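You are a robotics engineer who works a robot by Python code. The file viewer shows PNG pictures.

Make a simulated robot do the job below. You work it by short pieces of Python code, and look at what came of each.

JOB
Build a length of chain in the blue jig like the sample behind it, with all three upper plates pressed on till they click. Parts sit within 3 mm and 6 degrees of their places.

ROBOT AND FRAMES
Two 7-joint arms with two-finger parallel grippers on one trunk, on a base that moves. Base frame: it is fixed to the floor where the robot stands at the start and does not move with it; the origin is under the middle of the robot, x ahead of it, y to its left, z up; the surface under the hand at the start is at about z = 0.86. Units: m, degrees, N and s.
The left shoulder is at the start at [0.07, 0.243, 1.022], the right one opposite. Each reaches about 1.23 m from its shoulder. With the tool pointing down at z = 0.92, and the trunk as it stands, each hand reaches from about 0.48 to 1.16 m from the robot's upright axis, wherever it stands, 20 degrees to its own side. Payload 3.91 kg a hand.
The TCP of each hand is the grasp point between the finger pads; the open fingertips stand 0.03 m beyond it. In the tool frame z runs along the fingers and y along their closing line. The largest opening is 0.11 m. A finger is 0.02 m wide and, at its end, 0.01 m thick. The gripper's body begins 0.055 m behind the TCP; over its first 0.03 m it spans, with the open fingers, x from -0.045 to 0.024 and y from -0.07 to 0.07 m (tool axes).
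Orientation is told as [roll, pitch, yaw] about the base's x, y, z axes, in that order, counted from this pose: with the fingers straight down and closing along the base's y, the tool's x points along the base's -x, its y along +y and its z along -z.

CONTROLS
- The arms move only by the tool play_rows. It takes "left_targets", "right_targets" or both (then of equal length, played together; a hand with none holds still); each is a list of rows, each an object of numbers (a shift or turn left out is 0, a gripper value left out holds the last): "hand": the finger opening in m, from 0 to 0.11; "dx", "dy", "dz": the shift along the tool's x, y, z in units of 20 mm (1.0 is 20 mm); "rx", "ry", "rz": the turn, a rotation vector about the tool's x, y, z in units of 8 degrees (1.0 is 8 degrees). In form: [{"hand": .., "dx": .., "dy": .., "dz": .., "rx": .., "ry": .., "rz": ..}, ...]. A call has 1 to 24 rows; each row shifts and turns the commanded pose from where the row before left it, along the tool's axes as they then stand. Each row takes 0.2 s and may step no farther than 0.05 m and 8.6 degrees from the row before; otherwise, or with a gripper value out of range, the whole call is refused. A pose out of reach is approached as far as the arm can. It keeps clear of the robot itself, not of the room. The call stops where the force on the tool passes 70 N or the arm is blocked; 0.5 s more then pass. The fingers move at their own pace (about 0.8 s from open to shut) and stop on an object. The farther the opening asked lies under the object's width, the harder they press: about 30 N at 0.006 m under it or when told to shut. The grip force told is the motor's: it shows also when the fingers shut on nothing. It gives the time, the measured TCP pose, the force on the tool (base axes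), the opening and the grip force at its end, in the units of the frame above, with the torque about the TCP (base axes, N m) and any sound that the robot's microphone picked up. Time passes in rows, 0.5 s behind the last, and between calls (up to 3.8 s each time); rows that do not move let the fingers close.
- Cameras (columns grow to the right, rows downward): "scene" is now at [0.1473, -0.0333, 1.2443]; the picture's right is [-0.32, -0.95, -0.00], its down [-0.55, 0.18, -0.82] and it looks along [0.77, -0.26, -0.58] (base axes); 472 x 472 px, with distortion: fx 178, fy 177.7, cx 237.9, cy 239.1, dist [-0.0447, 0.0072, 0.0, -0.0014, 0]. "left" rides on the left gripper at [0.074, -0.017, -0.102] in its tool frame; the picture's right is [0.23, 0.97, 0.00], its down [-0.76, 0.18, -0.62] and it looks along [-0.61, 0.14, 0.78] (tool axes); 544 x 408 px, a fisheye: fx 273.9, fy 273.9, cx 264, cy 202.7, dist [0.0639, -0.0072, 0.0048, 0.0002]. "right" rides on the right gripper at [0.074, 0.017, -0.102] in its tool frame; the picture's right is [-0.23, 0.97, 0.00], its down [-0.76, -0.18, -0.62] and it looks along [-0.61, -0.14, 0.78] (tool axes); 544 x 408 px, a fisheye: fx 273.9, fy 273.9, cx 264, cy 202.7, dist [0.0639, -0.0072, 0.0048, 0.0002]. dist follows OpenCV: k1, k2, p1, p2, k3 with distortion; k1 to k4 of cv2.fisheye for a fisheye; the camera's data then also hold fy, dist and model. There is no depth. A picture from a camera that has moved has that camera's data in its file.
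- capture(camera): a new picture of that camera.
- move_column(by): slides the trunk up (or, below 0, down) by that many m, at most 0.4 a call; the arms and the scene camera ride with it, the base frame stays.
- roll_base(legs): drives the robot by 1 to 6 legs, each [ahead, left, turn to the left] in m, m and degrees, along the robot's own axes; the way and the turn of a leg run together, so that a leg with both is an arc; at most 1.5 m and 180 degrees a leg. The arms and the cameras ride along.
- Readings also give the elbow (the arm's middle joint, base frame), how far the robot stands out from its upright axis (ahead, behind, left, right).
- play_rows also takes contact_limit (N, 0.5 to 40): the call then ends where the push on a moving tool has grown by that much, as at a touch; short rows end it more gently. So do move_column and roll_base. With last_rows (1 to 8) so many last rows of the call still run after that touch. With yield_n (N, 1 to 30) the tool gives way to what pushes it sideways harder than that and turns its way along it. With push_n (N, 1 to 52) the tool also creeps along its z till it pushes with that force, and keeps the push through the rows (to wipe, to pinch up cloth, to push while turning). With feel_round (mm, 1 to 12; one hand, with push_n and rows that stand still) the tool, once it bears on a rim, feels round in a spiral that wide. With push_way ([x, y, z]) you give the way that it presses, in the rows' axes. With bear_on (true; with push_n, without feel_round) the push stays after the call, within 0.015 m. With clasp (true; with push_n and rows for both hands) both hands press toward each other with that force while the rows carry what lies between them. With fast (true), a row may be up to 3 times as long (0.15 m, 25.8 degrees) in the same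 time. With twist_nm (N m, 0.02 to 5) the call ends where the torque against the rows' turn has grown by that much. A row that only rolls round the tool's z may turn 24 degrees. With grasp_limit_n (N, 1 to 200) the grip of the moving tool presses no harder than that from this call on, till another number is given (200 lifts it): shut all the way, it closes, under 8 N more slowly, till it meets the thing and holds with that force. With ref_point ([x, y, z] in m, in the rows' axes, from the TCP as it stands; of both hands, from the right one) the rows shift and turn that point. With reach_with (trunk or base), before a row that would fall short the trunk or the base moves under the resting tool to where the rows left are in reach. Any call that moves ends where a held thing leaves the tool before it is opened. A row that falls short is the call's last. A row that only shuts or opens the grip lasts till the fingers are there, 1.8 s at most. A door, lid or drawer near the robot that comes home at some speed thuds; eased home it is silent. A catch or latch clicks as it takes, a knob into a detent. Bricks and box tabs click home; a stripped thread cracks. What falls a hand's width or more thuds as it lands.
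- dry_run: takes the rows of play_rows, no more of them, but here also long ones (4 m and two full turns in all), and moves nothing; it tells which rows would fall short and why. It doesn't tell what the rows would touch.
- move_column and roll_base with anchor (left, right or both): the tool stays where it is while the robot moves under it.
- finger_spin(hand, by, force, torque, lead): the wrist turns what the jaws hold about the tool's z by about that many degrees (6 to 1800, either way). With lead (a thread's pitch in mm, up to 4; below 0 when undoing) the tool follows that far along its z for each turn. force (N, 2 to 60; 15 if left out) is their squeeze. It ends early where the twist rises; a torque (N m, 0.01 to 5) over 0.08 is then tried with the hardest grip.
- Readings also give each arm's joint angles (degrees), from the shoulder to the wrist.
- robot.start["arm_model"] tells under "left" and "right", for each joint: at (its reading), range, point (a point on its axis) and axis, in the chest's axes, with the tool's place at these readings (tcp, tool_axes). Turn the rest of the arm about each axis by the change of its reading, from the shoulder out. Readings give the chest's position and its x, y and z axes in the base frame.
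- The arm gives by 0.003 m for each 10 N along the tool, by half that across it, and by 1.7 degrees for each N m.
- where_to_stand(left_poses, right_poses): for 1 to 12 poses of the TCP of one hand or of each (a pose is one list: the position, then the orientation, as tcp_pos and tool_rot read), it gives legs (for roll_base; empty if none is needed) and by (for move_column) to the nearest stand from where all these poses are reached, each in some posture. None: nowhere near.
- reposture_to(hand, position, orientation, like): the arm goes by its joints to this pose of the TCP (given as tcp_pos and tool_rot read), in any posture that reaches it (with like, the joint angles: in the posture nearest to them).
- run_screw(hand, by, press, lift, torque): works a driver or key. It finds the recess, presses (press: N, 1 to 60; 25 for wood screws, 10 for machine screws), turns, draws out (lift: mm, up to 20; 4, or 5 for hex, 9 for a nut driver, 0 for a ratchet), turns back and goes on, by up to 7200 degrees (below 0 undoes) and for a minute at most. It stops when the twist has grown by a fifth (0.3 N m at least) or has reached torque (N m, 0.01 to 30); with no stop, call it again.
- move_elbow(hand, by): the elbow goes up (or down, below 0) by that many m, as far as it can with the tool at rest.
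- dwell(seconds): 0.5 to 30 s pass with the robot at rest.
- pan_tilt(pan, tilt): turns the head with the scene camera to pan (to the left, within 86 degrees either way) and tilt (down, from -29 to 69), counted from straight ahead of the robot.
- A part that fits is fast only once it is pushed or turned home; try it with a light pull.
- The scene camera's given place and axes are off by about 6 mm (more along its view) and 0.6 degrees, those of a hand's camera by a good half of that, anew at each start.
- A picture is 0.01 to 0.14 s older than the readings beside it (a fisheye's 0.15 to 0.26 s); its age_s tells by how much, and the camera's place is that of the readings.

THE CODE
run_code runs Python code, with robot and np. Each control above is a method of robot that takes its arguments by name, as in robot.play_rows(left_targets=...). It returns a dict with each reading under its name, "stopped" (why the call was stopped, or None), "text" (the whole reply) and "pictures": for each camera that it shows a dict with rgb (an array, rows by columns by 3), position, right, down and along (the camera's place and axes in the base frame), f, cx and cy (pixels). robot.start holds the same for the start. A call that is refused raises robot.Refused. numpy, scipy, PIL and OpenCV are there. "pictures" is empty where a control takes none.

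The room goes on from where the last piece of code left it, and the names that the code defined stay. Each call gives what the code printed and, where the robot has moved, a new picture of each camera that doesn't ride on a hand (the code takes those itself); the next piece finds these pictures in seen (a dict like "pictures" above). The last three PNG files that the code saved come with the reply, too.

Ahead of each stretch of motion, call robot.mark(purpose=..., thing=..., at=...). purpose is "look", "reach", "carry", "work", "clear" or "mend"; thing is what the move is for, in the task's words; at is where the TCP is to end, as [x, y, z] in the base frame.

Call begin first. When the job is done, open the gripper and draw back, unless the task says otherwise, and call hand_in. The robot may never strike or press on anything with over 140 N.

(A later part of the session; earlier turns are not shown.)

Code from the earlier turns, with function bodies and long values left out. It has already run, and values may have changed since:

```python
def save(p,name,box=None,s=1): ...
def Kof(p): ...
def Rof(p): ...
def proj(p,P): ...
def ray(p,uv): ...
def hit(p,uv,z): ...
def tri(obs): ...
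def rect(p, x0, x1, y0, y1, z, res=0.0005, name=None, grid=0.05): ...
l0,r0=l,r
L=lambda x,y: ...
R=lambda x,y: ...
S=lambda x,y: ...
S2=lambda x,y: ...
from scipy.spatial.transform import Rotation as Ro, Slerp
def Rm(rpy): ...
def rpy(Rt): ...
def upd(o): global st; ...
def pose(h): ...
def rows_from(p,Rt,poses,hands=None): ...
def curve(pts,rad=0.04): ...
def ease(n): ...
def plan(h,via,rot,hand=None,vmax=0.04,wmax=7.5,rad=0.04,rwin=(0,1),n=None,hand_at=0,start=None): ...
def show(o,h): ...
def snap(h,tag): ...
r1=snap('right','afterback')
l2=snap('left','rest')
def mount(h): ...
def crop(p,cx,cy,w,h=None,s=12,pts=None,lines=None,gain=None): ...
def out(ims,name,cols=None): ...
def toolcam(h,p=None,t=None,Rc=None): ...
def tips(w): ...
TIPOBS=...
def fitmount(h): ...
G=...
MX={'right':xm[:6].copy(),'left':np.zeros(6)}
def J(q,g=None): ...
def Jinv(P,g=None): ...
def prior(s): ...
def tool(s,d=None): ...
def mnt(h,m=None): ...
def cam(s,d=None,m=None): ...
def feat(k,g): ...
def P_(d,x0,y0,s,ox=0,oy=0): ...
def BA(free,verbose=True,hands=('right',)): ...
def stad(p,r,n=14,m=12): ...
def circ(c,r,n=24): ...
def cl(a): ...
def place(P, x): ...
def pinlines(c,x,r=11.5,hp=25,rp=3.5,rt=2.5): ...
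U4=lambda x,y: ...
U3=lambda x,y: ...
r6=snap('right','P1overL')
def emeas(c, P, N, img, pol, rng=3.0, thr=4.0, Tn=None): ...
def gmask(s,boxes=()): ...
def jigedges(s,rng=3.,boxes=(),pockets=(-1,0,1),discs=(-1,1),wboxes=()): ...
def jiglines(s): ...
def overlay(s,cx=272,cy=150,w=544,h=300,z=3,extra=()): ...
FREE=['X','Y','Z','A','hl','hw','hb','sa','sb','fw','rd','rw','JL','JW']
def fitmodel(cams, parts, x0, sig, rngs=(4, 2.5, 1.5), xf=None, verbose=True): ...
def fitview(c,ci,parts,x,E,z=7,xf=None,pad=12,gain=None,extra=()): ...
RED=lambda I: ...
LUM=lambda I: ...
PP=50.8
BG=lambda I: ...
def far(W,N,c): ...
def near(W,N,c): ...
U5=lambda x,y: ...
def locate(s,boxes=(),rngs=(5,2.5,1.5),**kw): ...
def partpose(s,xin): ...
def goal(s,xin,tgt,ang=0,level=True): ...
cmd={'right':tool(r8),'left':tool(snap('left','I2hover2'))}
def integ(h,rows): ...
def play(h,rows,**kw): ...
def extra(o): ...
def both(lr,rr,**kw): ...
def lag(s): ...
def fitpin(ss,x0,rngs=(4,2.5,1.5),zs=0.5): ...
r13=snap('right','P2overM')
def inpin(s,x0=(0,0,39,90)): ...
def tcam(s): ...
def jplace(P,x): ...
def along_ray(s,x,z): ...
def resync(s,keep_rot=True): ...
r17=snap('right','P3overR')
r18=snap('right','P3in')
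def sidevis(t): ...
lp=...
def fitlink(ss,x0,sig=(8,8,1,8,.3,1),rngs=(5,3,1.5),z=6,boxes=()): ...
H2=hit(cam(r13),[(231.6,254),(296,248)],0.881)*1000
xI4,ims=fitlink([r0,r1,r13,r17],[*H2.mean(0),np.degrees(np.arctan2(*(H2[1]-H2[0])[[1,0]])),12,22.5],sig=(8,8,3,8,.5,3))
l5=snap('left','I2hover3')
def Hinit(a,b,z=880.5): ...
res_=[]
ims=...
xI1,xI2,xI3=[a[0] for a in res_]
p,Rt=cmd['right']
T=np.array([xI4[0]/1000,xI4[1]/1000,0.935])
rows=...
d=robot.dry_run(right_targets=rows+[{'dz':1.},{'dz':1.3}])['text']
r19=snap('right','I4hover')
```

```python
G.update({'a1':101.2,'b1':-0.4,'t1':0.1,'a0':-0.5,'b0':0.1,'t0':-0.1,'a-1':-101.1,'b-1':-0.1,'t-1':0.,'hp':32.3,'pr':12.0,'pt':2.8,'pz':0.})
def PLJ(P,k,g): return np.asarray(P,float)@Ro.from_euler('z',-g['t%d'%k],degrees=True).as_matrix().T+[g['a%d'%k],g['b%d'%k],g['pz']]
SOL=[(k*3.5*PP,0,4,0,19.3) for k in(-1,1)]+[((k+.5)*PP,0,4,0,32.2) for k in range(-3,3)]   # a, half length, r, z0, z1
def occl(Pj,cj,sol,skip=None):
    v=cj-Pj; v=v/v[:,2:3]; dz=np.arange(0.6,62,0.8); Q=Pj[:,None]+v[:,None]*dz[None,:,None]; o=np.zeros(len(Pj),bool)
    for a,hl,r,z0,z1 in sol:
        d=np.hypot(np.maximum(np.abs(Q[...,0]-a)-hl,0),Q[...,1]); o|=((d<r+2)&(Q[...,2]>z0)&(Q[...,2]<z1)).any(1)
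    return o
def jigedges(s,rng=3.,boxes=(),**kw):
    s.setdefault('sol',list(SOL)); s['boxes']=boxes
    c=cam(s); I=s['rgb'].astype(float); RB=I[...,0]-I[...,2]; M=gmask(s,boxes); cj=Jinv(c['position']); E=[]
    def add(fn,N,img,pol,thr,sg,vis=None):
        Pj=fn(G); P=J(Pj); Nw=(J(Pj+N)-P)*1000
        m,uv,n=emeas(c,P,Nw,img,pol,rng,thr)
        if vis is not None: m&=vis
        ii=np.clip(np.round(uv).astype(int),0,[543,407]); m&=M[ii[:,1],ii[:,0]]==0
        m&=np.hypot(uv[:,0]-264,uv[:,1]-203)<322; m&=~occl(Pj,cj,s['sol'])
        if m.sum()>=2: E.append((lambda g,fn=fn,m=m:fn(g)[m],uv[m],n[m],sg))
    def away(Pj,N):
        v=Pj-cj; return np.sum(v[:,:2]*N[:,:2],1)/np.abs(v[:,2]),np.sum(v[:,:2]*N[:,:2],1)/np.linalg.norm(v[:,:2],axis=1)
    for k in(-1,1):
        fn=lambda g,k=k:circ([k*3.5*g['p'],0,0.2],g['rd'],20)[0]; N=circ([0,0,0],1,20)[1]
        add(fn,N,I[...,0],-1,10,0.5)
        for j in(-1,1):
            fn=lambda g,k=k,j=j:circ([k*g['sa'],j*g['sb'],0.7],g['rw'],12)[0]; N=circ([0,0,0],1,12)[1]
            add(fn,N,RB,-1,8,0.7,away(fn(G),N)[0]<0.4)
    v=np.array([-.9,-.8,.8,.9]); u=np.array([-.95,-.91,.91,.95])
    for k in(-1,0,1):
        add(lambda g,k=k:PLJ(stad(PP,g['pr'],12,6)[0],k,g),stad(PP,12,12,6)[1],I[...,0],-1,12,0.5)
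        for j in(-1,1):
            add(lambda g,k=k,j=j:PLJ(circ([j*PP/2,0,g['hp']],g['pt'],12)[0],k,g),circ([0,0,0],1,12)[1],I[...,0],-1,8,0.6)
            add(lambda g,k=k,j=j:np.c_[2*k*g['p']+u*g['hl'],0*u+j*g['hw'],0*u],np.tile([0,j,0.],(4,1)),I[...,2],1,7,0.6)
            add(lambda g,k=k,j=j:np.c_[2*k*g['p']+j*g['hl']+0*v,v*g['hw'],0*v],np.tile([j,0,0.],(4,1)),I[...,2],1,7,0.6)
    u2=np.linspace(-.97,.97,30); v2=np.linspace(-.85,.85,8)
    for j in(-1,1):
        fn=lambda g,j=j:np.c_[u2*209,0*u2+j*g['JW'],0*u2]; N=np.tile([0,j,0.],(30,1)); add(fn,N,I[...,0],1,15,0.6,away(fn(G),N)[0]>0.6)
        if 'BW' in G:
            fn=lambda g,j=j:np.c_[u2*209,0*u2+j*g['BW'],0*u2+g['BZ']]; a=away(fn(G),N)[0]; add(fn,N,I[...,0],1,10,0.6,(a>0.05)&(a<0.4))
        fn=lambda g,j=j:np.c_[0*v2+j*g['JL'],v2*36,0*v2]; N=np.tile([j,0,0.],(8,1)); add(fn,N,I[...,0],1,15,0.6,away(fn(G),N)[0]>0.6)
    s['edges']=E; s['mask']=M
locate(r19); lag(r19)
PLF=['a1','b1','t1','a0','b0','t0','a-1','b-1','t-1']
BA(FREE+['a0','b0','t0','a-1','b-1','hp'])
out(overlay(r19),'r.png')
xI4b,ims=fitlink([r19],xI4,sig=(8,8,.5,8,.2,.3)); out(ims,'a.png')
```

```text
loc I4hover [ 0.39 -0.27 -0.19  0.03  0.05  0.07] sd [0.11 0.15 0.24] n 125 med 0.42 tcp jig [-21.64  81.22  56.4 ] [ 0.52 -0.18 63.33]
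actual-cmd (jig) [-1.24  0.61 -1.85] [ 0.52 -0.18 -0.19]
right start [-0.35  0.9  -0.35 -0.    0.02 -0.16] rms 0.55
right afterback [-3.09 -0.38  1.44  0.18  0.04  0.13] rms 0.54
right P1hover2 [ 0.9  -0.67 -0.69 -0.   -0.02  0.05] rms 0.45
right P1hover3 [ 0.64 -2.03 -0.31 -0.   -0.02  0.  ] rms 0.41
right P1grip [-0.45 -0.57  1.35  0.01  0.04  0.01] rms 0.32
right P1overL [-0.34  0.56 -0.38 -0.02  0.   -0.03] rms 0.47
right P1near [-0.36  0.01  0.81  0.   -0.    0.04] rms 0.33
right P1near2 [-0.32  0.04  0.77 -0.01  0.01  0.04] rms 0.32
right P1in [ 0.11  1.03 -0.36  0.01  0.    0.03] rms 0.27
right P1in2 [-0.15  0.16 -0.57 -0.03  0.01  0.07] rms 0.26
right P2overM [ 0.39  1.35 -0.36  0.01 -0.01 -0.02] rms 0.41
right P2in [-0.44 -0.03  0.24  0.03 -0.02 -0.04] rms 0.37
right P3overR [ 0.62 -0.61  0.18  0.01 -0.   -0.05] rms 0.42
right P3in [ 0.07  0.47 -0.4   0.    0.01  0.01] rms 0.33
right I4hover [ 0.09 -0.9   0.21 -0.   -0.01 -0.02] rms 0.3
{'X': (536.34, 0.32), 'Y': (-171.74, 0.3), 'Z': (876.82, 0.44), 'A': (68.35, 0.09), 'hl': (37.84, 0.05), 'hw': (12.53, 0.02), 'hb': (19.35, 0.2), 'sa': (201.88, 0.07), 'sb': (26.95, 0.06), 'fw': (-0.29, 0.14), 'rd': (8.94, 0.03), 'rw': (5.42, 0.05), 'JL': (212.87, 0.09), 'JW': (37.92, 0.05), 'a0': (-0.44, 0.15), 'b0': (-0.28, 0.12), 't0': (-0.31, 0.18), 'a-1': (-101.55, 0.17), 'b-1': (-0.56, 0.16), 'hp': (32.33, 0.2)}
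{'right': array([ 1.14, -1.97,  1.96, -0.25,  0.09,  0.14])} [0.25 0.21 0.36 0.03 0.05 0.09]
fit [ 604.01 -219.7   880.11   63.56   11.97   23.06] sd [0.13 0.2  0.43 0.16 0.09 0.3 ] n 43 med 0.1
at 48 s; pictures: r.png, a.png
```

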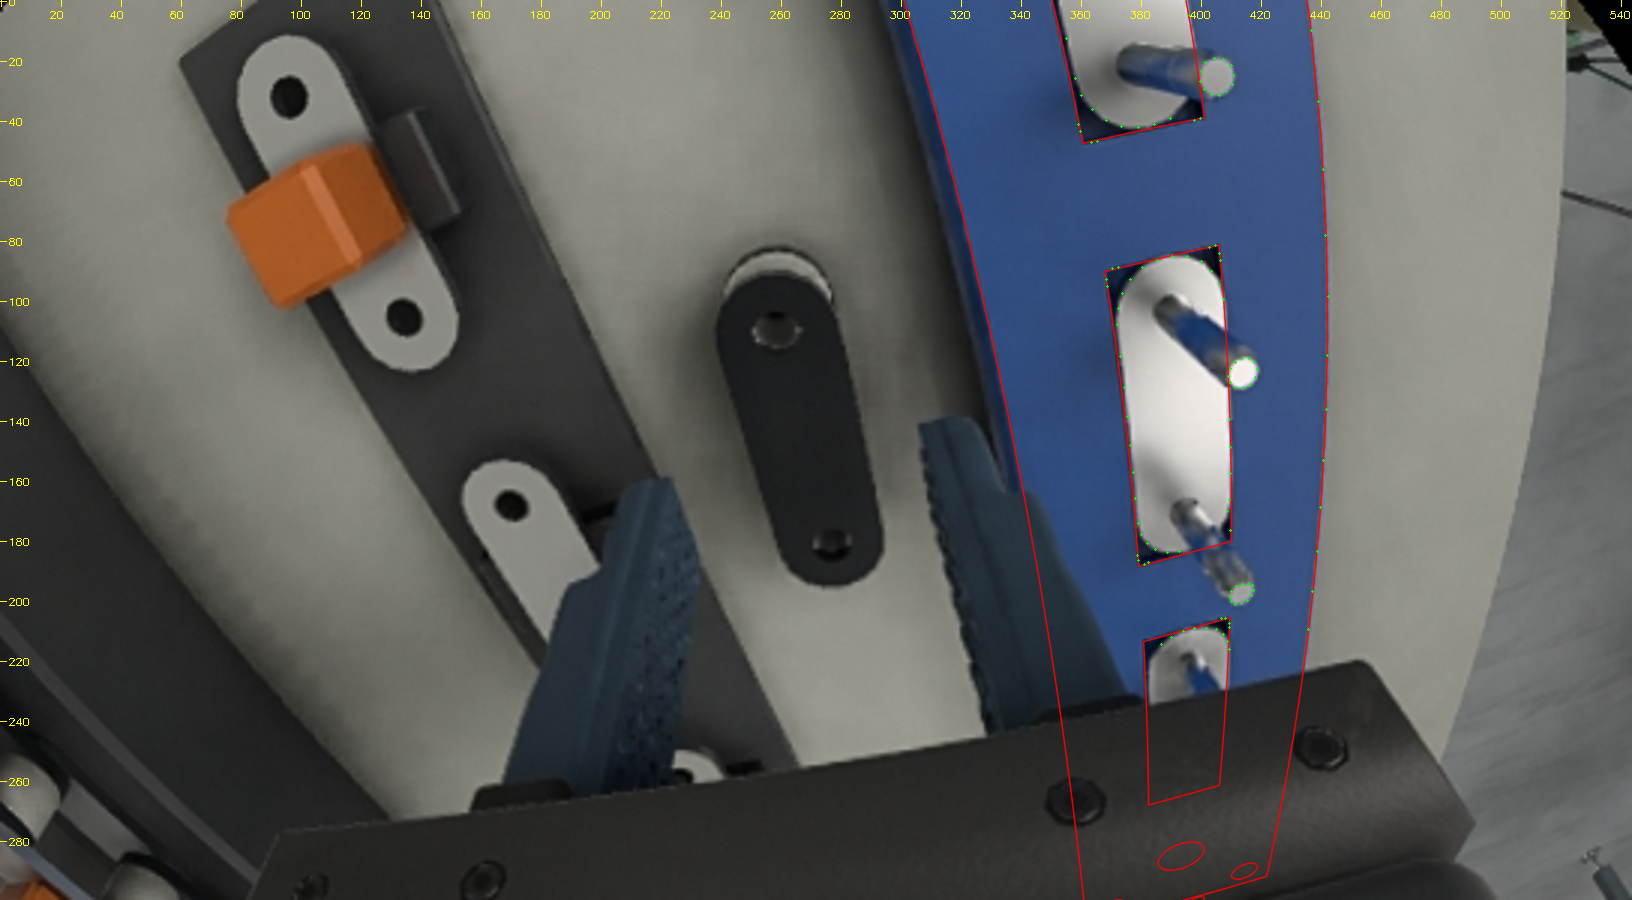

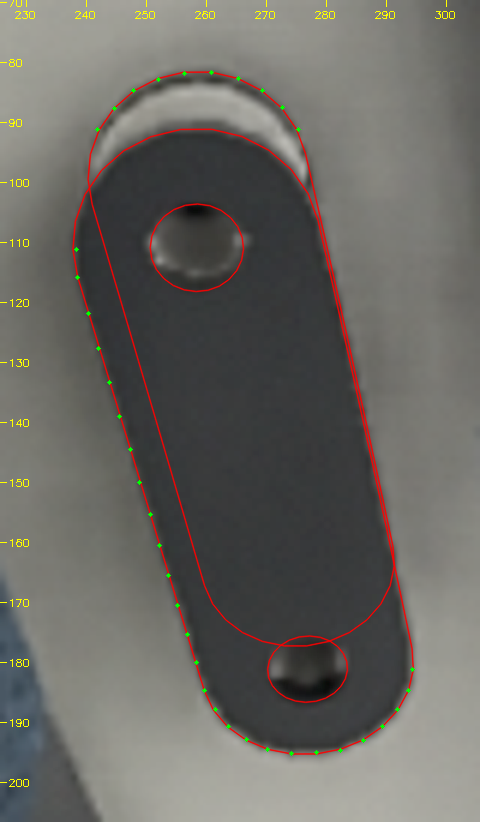

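```python
def blend(s,k=0.5):
    p,Rt=tool(s); c,C=cmd[s['hand']]; return p*k+c*(1-k),C
T=np.array([xI4b[0]/1000,xI4b[1]/1000,0.89])
rows=plan('right',[T+[0,0,.025],T],[0,0,xI4b[3]],vmax=0.016,start=blend(r19))
o=play('right',rows+[{'hand':0.0}],grasp_limit_n=20)
LB=[((-.039,.039),(-.0135,.0135),(0.009,.034))]
r20=snap('right','I4grip'); locate(r20,LB); lag(r20); print(tool(r20)[0])
assert 0.02<o['right_grip_width']<0.026
def carry(h,a,ztcp,zc,b=-0.2,thing='',zend=0.91,yaw=None,other=None):
    T=J([a,b,ztcp])[0]; p,Rt=cmd[h]
    robot.mark(purpose='carry',thing=thing,at=[float(T[0]),float(T[1]),zend])
    rows=plan(h,[[p[0],p[1],zc],[T[0],T[1],zc],T+[0,0,.003]],[0,0,G['A'] if yaw is None else yaw],rwin=(0.15,0.85),start=cmd[h],vmax=0.036,rad=0.03)+[{'dz':0.1},{'dz':0.05},{'dx':0.}]
    if other is not None: return both(rows,other) if h=='left' else both(other,rows)
    d=robot.dry_run(**{h+'_targets':rows+[{'dz':2.}]})['text']; print(d); assert 'every row' in d
    return play(h,rows)
o=carry('right',-3*PP,70,0.98,thing='first inner link onto its two pins')
r21=snap('right','I4over'); locate(r21,LB); lag(r21)
out(overlay(r21),'r.png'); out(overlay(r20),'a.png')
```

```text
6 rows right t 50.9 stop None pos [0.6053, -0.2198, 0.8893] rot [0.2, -0.1, 63.2] F [0.4, -1.2, 0.7] M [0.04, -0.08, 0.02] w 0.0237 g 17.4 q [-54.5, 133.4, 53.2, 117.0, 107.4, -71.3, -3.5]
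loc I4grip [-0.59 -1.34  0.06  0.04  0.02  0.07] sd [0.09 0.14 0.2 ] n 90 med 0.22 tcp jig [-21.08  81.16  12.79] [ 0.26 -0.14 63.27]
actual-cmd (jig) [-2.43  0.85 -1.11] [ 0.26 -0.14 -0.29]
[ 0.604  -0.2213  0.8896]
every row is in reach
13 rows right t 53.8 stop None pos [0.4787, -0.3151, 0.9464] rot [0.3, 0.2, 68.3] F [0.3, 0.4, -1.2] M [0.04, 0.02, -0.03] w 0.024 g 17.6 q [-42.4, 115.2, 51.4, 131.1, 107.5, -82.4, -9.8]
loc I4over [ 0.4  -1.37  0.24 -0.01 -0.    0.01] sd [0.19 0.18 0.62] n 30 med 0.21 tcp jig [-155.62    0.12   69.35] [ 0.23  0.15 68.32]
actual-cmd (jig) [-3.22  0.32 -0.65] [ 0.23  0.15 -0.03]
at 54 s; pictures: scene, r.png, a.png
```

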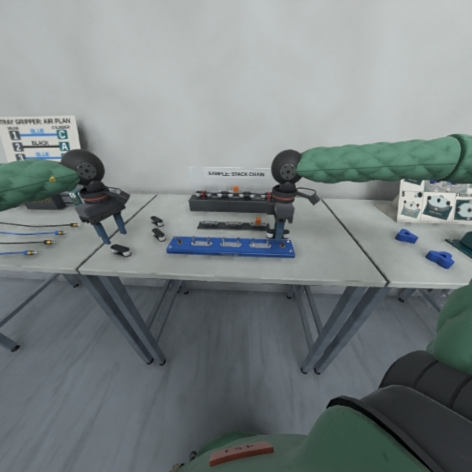

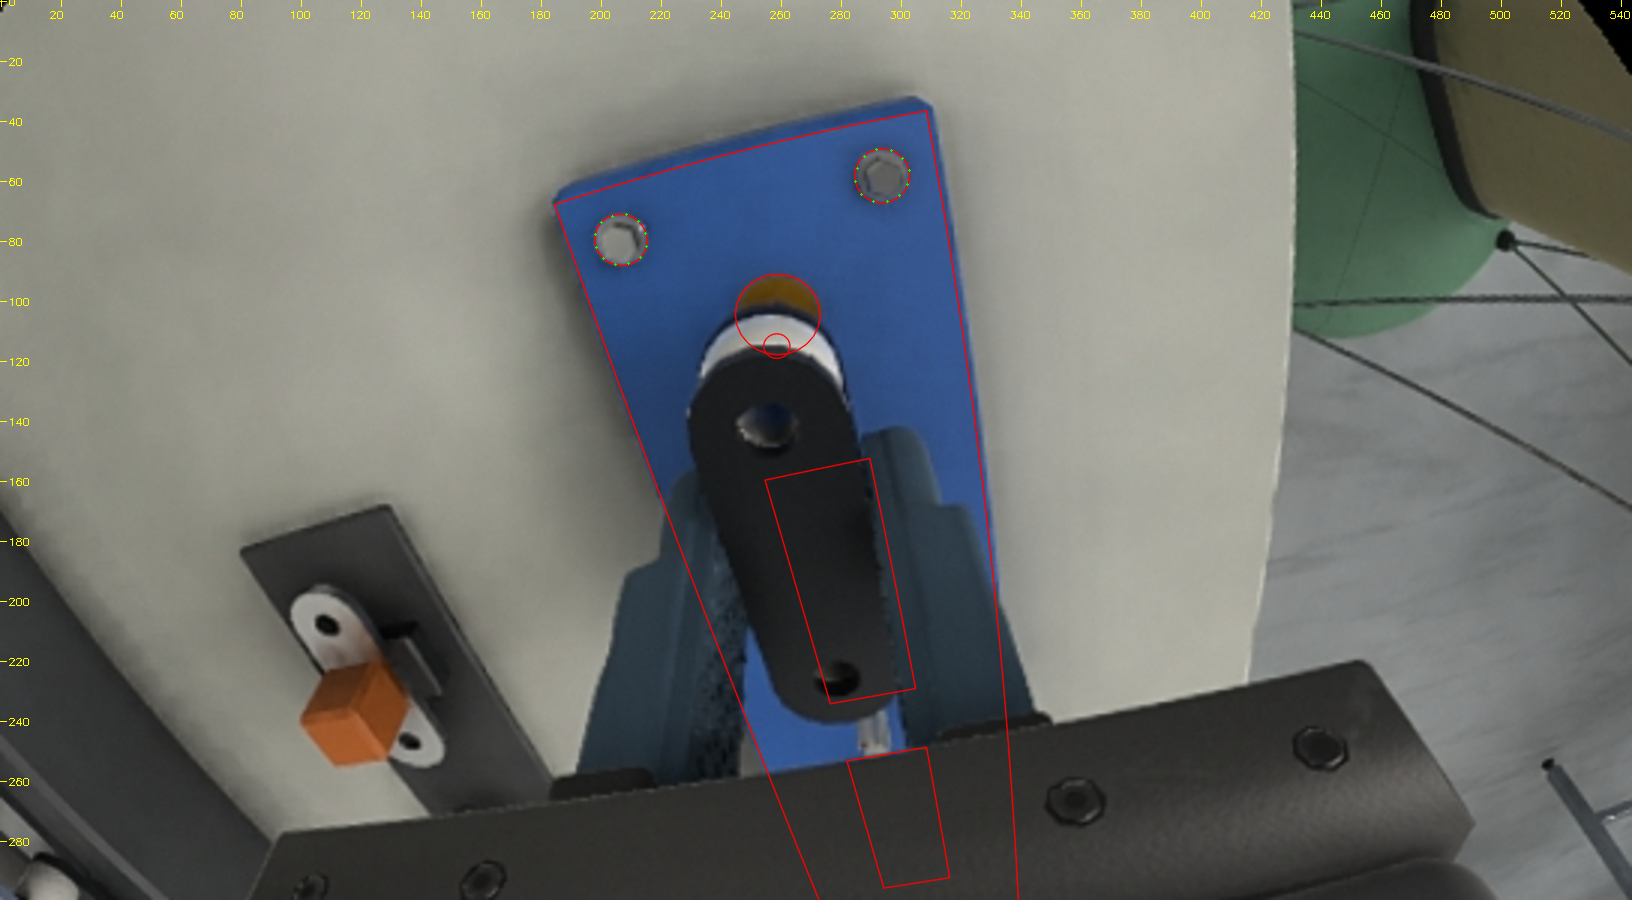

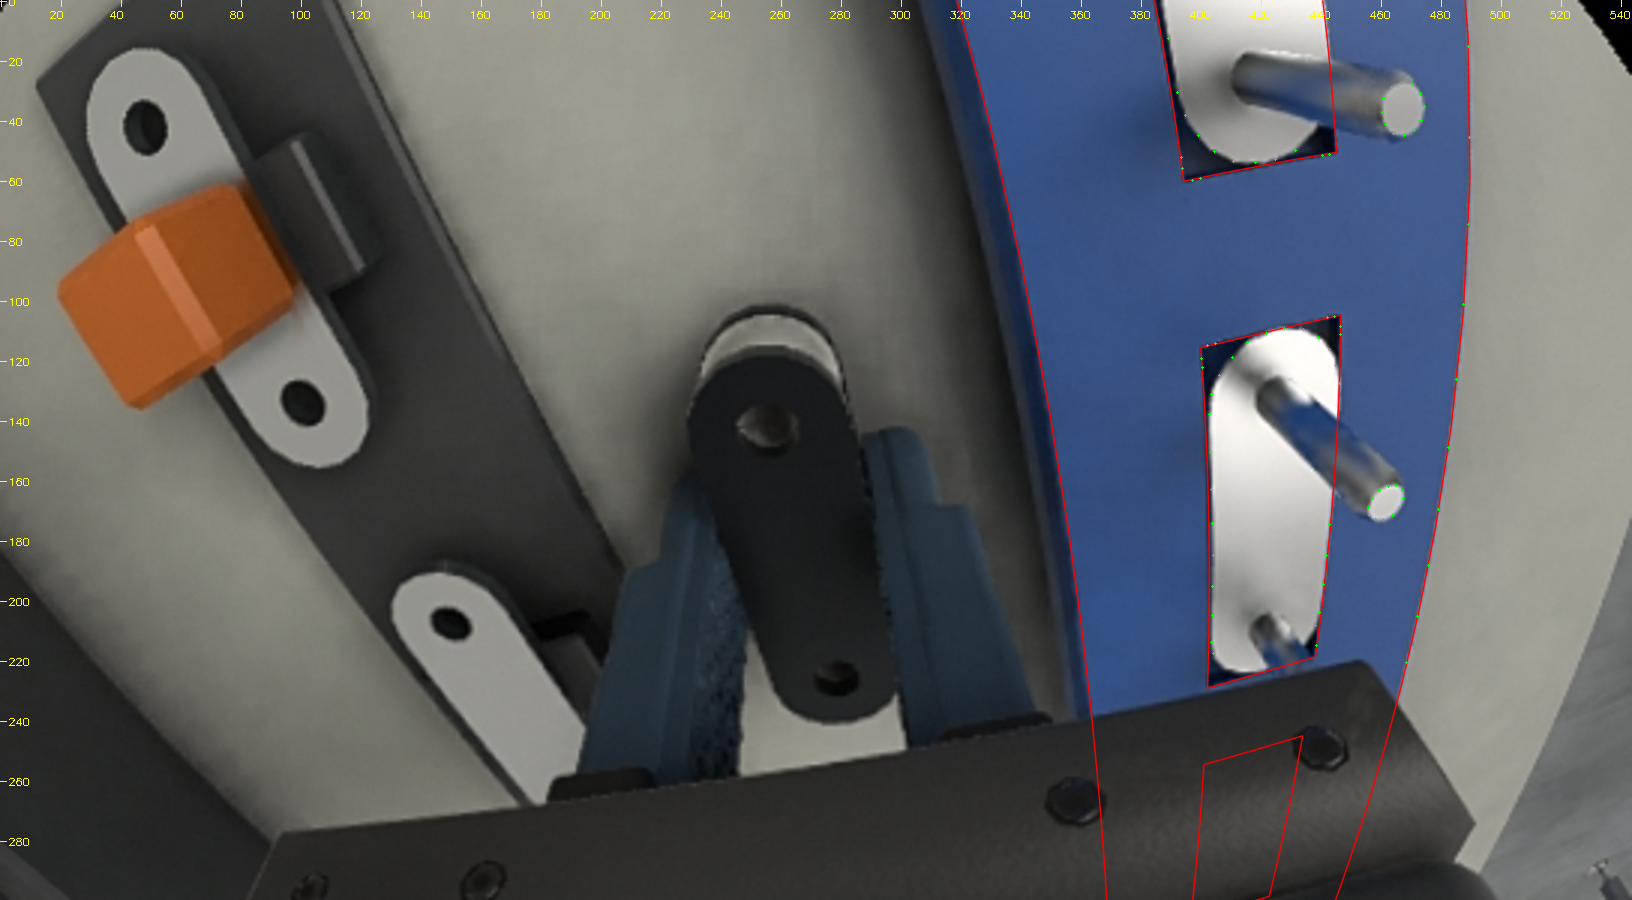

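```python
def endsonly(W,N,c): return np.abs(N[:,0])>0.35
def farT(W,N,c): return (N[:,0]<-0.35)
def nearT(W,N,c): return (N[:,0]>0.45)
def st2(x,dz=0):
    P,N=stad(PP,x[4],24,8); return P+[0,0,dz],N
lpt=[(lambda x:st2(x),LUM,1,8,farT),(lambda x:st2(x,x[5]),LUM,1,8,nearT),(lambda x:st2(x,3.2),LUM,1,10,nearT)]
def inlink(s,z0,zs=0.4):
    c=tcam(s); x,E=fitmodel([c],lpt,[0,0,z0,0,12,22.8],[5,.3,zs,.3,.1,.5],rngs=(5,2.5,1.5))
    return x,fitview(c,0,lpt,x,E,7,gain=0.6,extra=[cl(proj(c,place(circ([k*PP/2,0,0],4.4)[0],x))) for k in(-1,1)])
inlink(r20,9.3,3)
xin,im=inlink(r20,tool(r20)[0][2]*1000-880.3); x2_,im2=inlink(r21,xin[2]); out([im,im2],'a.png')
p,Rt=tool(r20); print(Rt.T@(xI4b[:3]/1000-p)*1000)
def pins(): return [np.array([-3.5*PP,0,0])]+[PLJ([[j*PP/2,0,0]],k,G)[0] for k in(-1,0,1) for j in(-1,1)]+[np.array([3.5*PP,0,0])]
def between(i,z):
    P=pins(); m=(P[i]+P[i+1])/2; d=P[i+1]-P[i]; return np.array([m[0],m[1],z]),-np.degrees(np.arctan2(d[1],d[0]))
print(pins()); goal(r21,xin,*between(0,58))
```

```text
fit [-1.06 -0.24  8.78  0.19 11.91 22.8 ] sd [0.26 0.09 0.39 0.15 0.11 0.27] n 54 med 0.13
fit [-1.19 -0.28  8.99  0.2  11.96 22.84] sd [0.19 0.08 0.28 0.15 0.08 0.26] n 54 med 0.13
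fit [-1.19 -0.24  8.93  0.07 11.96 22.36] sd [0.18 0.08 0.27 0.15 0.08 0.3 ] n 53 med 0.17
[-1.3794  0.6465  9.5023]
[array([-177.8,    0. ,    0. ]), array([-126.9479,   -0.5575,    0.    ]), array([-76.1479,  -0.5575,   0.    ]), array([-25.8426,  -0.4158,   0.    ]), array([24.9566, -0.1418,  0.    ]), array([75.8   , -0.3557,  0.    ]), array([126.6   ,  -0.4443,   0.    ]), array([177.8,   0. ,   0. ])]
part in jig [-154.45    0.36   60.35] ang -0.23 err [-2.08  0.64  2.35] -0.86
at 54 s; pictures: a.png
```

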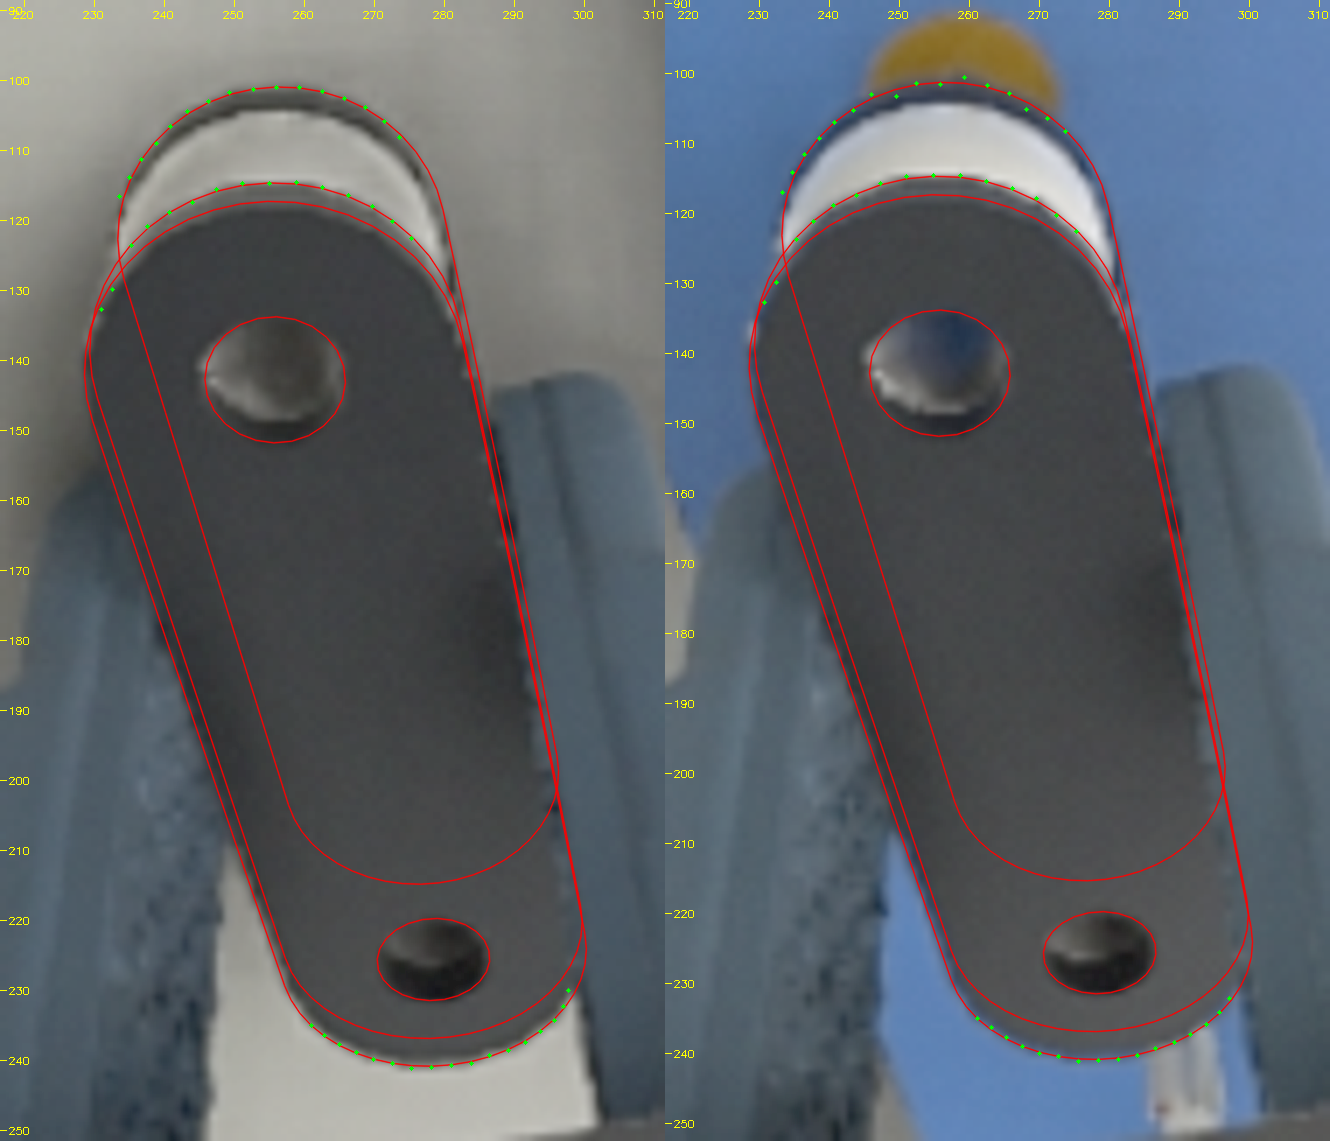

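```python
def insert(s,xin,tgt,ang,depths,limit=8,bias=(0,0,0),**kw):
    q,Q=goal(s,xin,np.array(tgt)+bias,ang,level=False); p,Rt=tool(s); h=s['hand']
    rows=rows_from(p,Rt,[(q+[0,0,-d/1000],Q) for d in depths])
    # keep the descent vertical in the commanded frame
    c,C=cmd[h]; dR=Q@Rt.T
    rows=rows_from(c,C,[(c+(q-p)+[0,0,-d/1000],dR@C) for d in depths])
    return play(h,rows,contact_limit=limit,**kw)
DL=(0,1,2.3,4,6,9,12.5,15.5,18.5,22.5,27,31,33.5,35.2,36.5,37.7,39)
t,a=between(0,58.3)
o=insert(r21,xin,t,a-0.15,DL,bias=(-0.3,0,0))
r22=snap('right','I4in'); locate(r22,LB); goal(r22,xin,*between(0,22.8)); lag(r22)
out(overlay(r22),'r.png')
```

```text
part in jig [-154.45    0.36   60.35] ang -0.23 err [-1.78  0.64  2.05] -0.71
17 rows right t 57.7 stop stopped in row 17 (right hand): the force on the tool changed by as much as was asked; the commanded pose now lies on the row's line, as far along as the tool got pos [0.4785, -0.3134, 0.9092] rot [0.2, -0.1, 68.7] F [-0.2, -0.4, -0.9] M [0.01, 0.0, -0.03] w 0.024 g 17.6 q [-45.4, 115.2, 50.1, 132.0, 104.0, -79.6, -9.2]
  >> stopped in row 17 (right hand): the force on the tool changed by as much as was asked; the commanded pose now lies on the row's line, as far along as the tool got
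loc I4in [ 0.4  -1.09 -0.   -0.   -0.    0.03] sd [0.15 0.14 0.47] n 29 med 0.32 tcp jig [-153.84   -0.2    33.05] [ 0.22 -0.01 68.76]
part in jig [-152.65    0.04   24.06] ang 0.2 err [-0.27  0.32  1.26] -0.42
actual-cmd (jig) [-3.22  0.63  4.11] [ 0.22 -0.01 -0.3 ]
at 58 s; pictures: scene, r.png
```

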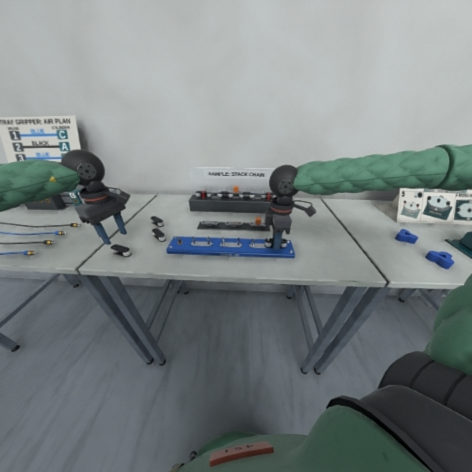

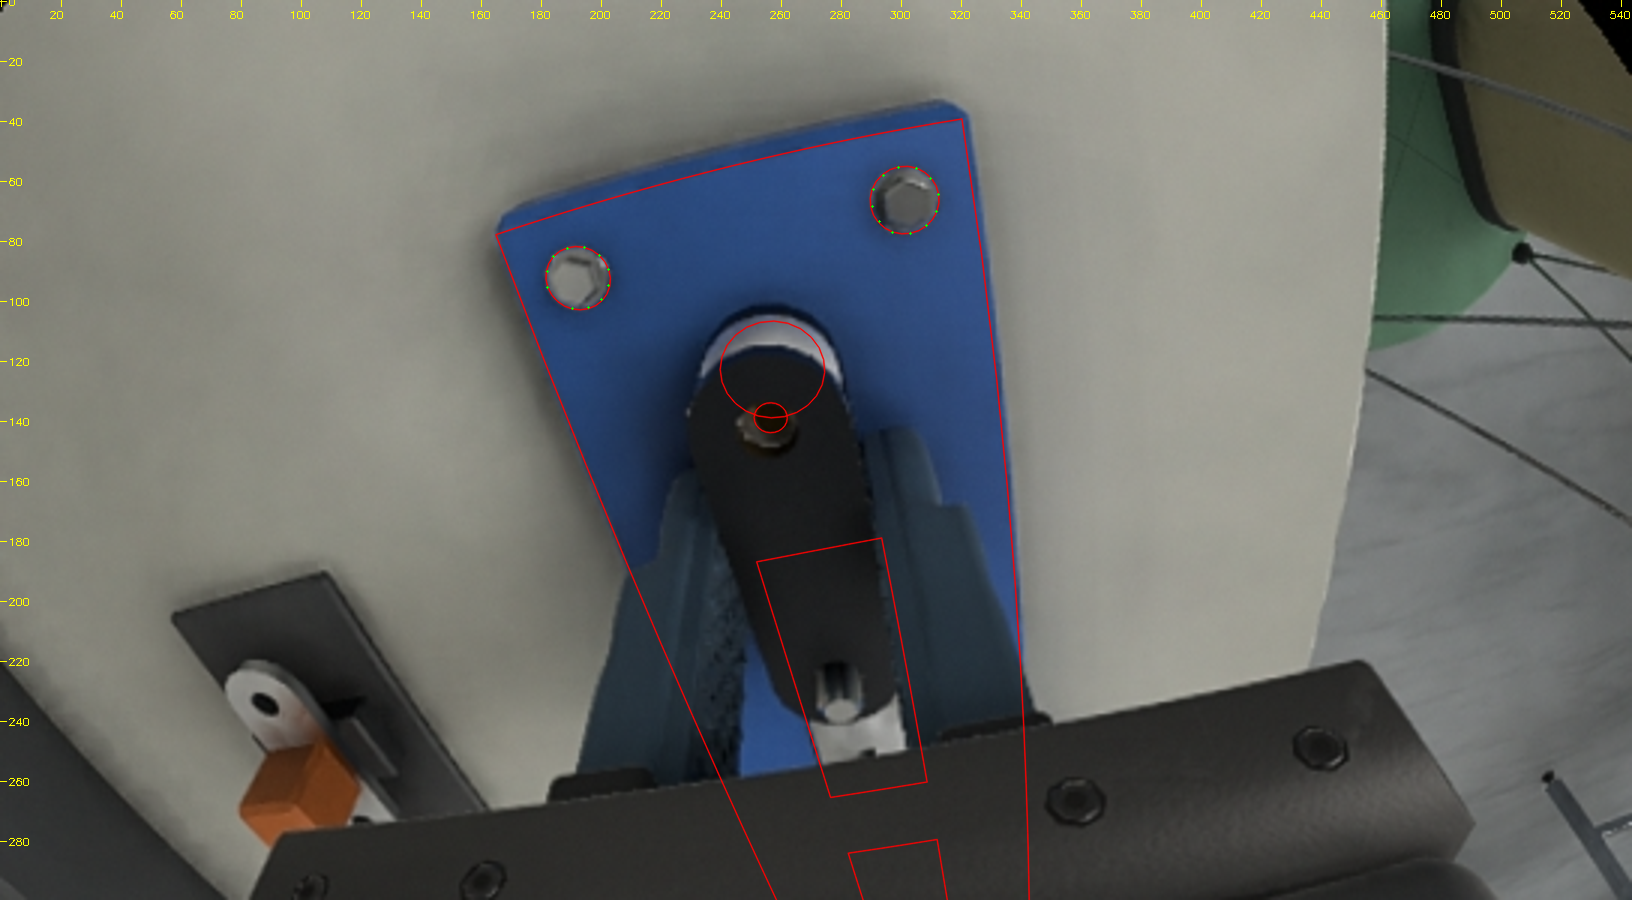

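```python
SOL.append((-3*PP,PP/2,12,0,23))
l6=snap('left','I2hover4'); xI2b,ims=fitlink([l6],[*xI2[:2],880.3,*xI2[3:]],sig=(8,8,.5,8,.2,.3)); lag(l6)
assert np.hypot(*(xI2b[:2]-xI2[:2]))<3
resync(r22); resync(l6); p,Rt=cmd['right']; W=J([-215,125,105])[0]
robot.mark(purpose='clear',thing='first inner link',at=list(map(float,W)))
o=play('right',[{'hand':0.044}])
robot.mark(purpose='reach',thing='second inner link',at=[xI2b[0]/1000,xI2b[1]/1000,0.89])
rr=plan('right',[p+[0,0,0.07],W],[0,0,G['A']],start=cmd['right'],rad=0.03)
T=np.array([xI2b[0]/1000,xI2b[1]/1000,xI2b[2]/1000+0.010])
lr=plan('left',[T+[0,0,.028],T],[0,0,xI2b[3]],vmax=0.016,start=cmd['left'],n=len(rr))
o=both(lr+[{'hand':0.0}],rr,grasp_limit_n=20)
l7=snap('left','I2grip'); lag(l7); print(tool(l7)[0])
inlink(l7,10,3); xin,im=inlink(l7,tool(l7)[0][2]*1000-880.3,0.7); out(im,'a.png')
r23=snap('right','wait'); out(overlay(r23),'r.png')
```

```text
fit [629.73 189.63 880.2   52.14  11.92  22.97] sd [0.12 0.19 0.43 0.18 0.08 0.3 ] n 46 med 0.09
actual-cmd (jig) [-1.57  1.04  0.86] [ 0.01 -0.1  -0.07]
1 rows right t 58.2 stop None pos [0.4786, -0.3138, 0.9087] rot [0.3, 0.0, 68.9] F [1.1, 0.7, -0.3] M [-0.03, 0.01, 0.02] w 0.0439 g 0.0 q [-45.4, 115.2, 50.0, 132.0, 104.0, -79.6, -9.3]
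9 every row is in reach
left t 62.4 stop None pos [0.6307, 0.1914, 0.8906] rot [0.1, -0.2, 51.9] F [0.7, -0.5, -0.3] M [-0.02, -0.02, -0.01] w 0.0236 g 18.3 q [97.8, 48.9, -92.5, 113.2, -84.4, 91.0, -63.8]
right t 62.4 stop None pos [0.5743, -0.415, 0.9813] rot [0.1, -0.2, 68.4] F [-0.2, 0.0, -0.8] M [0.0, 0.04, -0.02] w 0.0439 g 0.1 q [-42.4, 113.7, 50.7, 115.5, 107.8, -87.1, -25.9]
actual-cmd (jig) [ 2.11 -0.13  0.05] [ 0.12 -0.21 -0.18]
[0.6304 0.1916 0.8903]
fit [-0.62  0.3  10.22  0.11 11.95 23.16] sd [0.23 0.1  0.37 0.16 0.1  0.29] n 53 med 0.13
fit [-0.59  0.29 10.19  0.12 11.93 23.15] sd [0.22 0.09 0.34 0.16 0.1  0.29] n 53 med 0.13
at 62 s; pictures: scene, a.png, r.png
```

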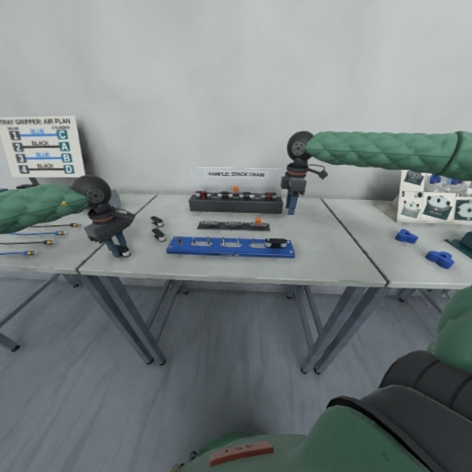

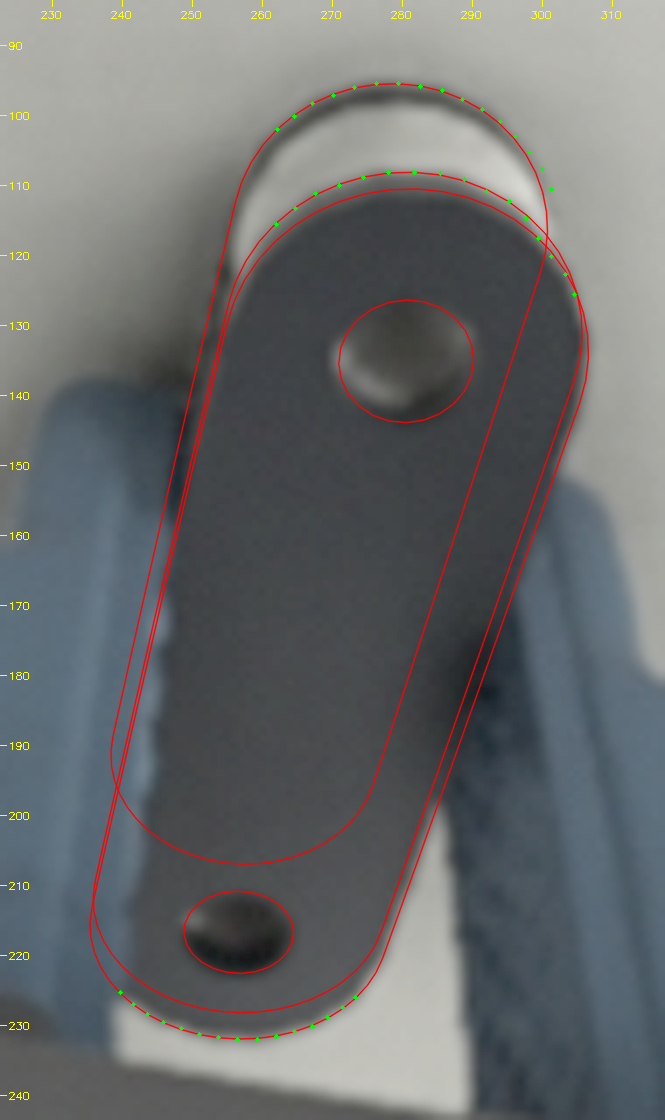

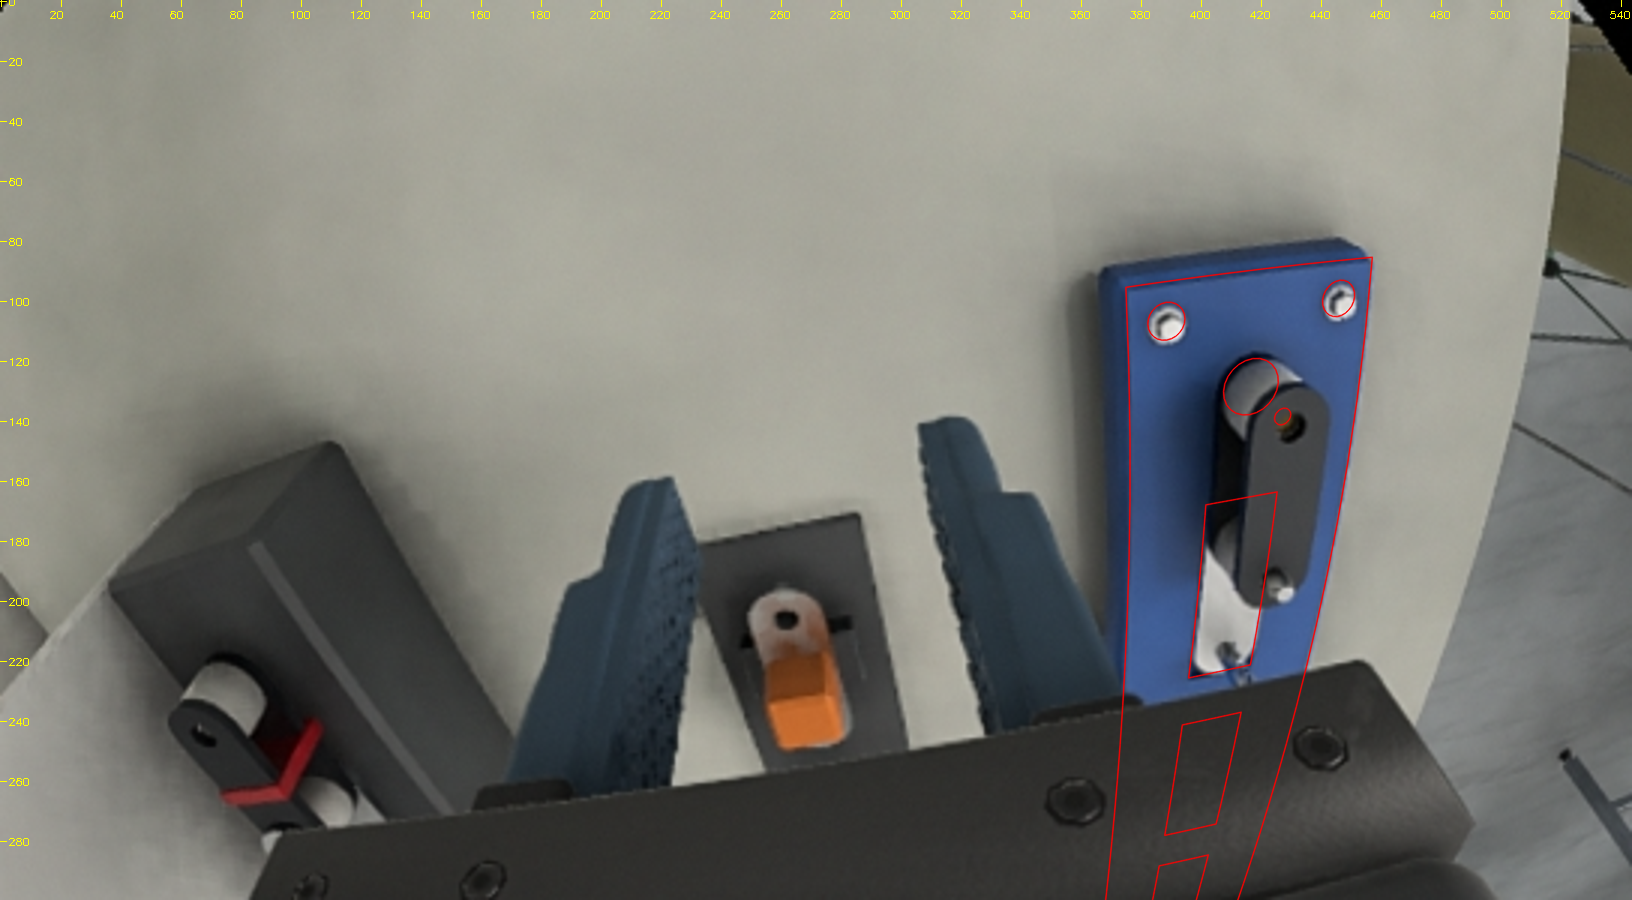

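```python
cmd['left']=blend(l7,0.6)
o=carry('left',-PP-0.6,71,0.98,b=-0.3,thing='second inner link onto its two pins')
l8=snap('left','I2over'); locate(l8,LB); lag(l8)
r24=snap('right','wait2')
out(overlay(l8),'l.png'); save(r24,'r.png',s=2)
```

```text
every row is in reach
20 rows left t 66.7 stop None pos [0.5173, -0.2189, 0.9469] rot [0.1, 0.2, 68.5] F [0.3, 0.4, -1.8] M [0.01, 0.02, 0.03] w 0.0236 g 17.6 q [104.3, 8.7, -91.1, 104.0, -76.4, 87.4, -16.6]
loc I2over [ 1.01 -0.45 -0.8  -0.   -0.01  0.  ] sd [0.19 0.14 1.03] n 26 med 0.29 tcp jig [-51.76   0.12  68.77] [ 0.07  0.19 68.54]
actual-cmd (jig) [-0.36  0.42 -2.23] [0.07 0.19 0.19]
at 67 s; pictures: scene, l.png, r.png
```

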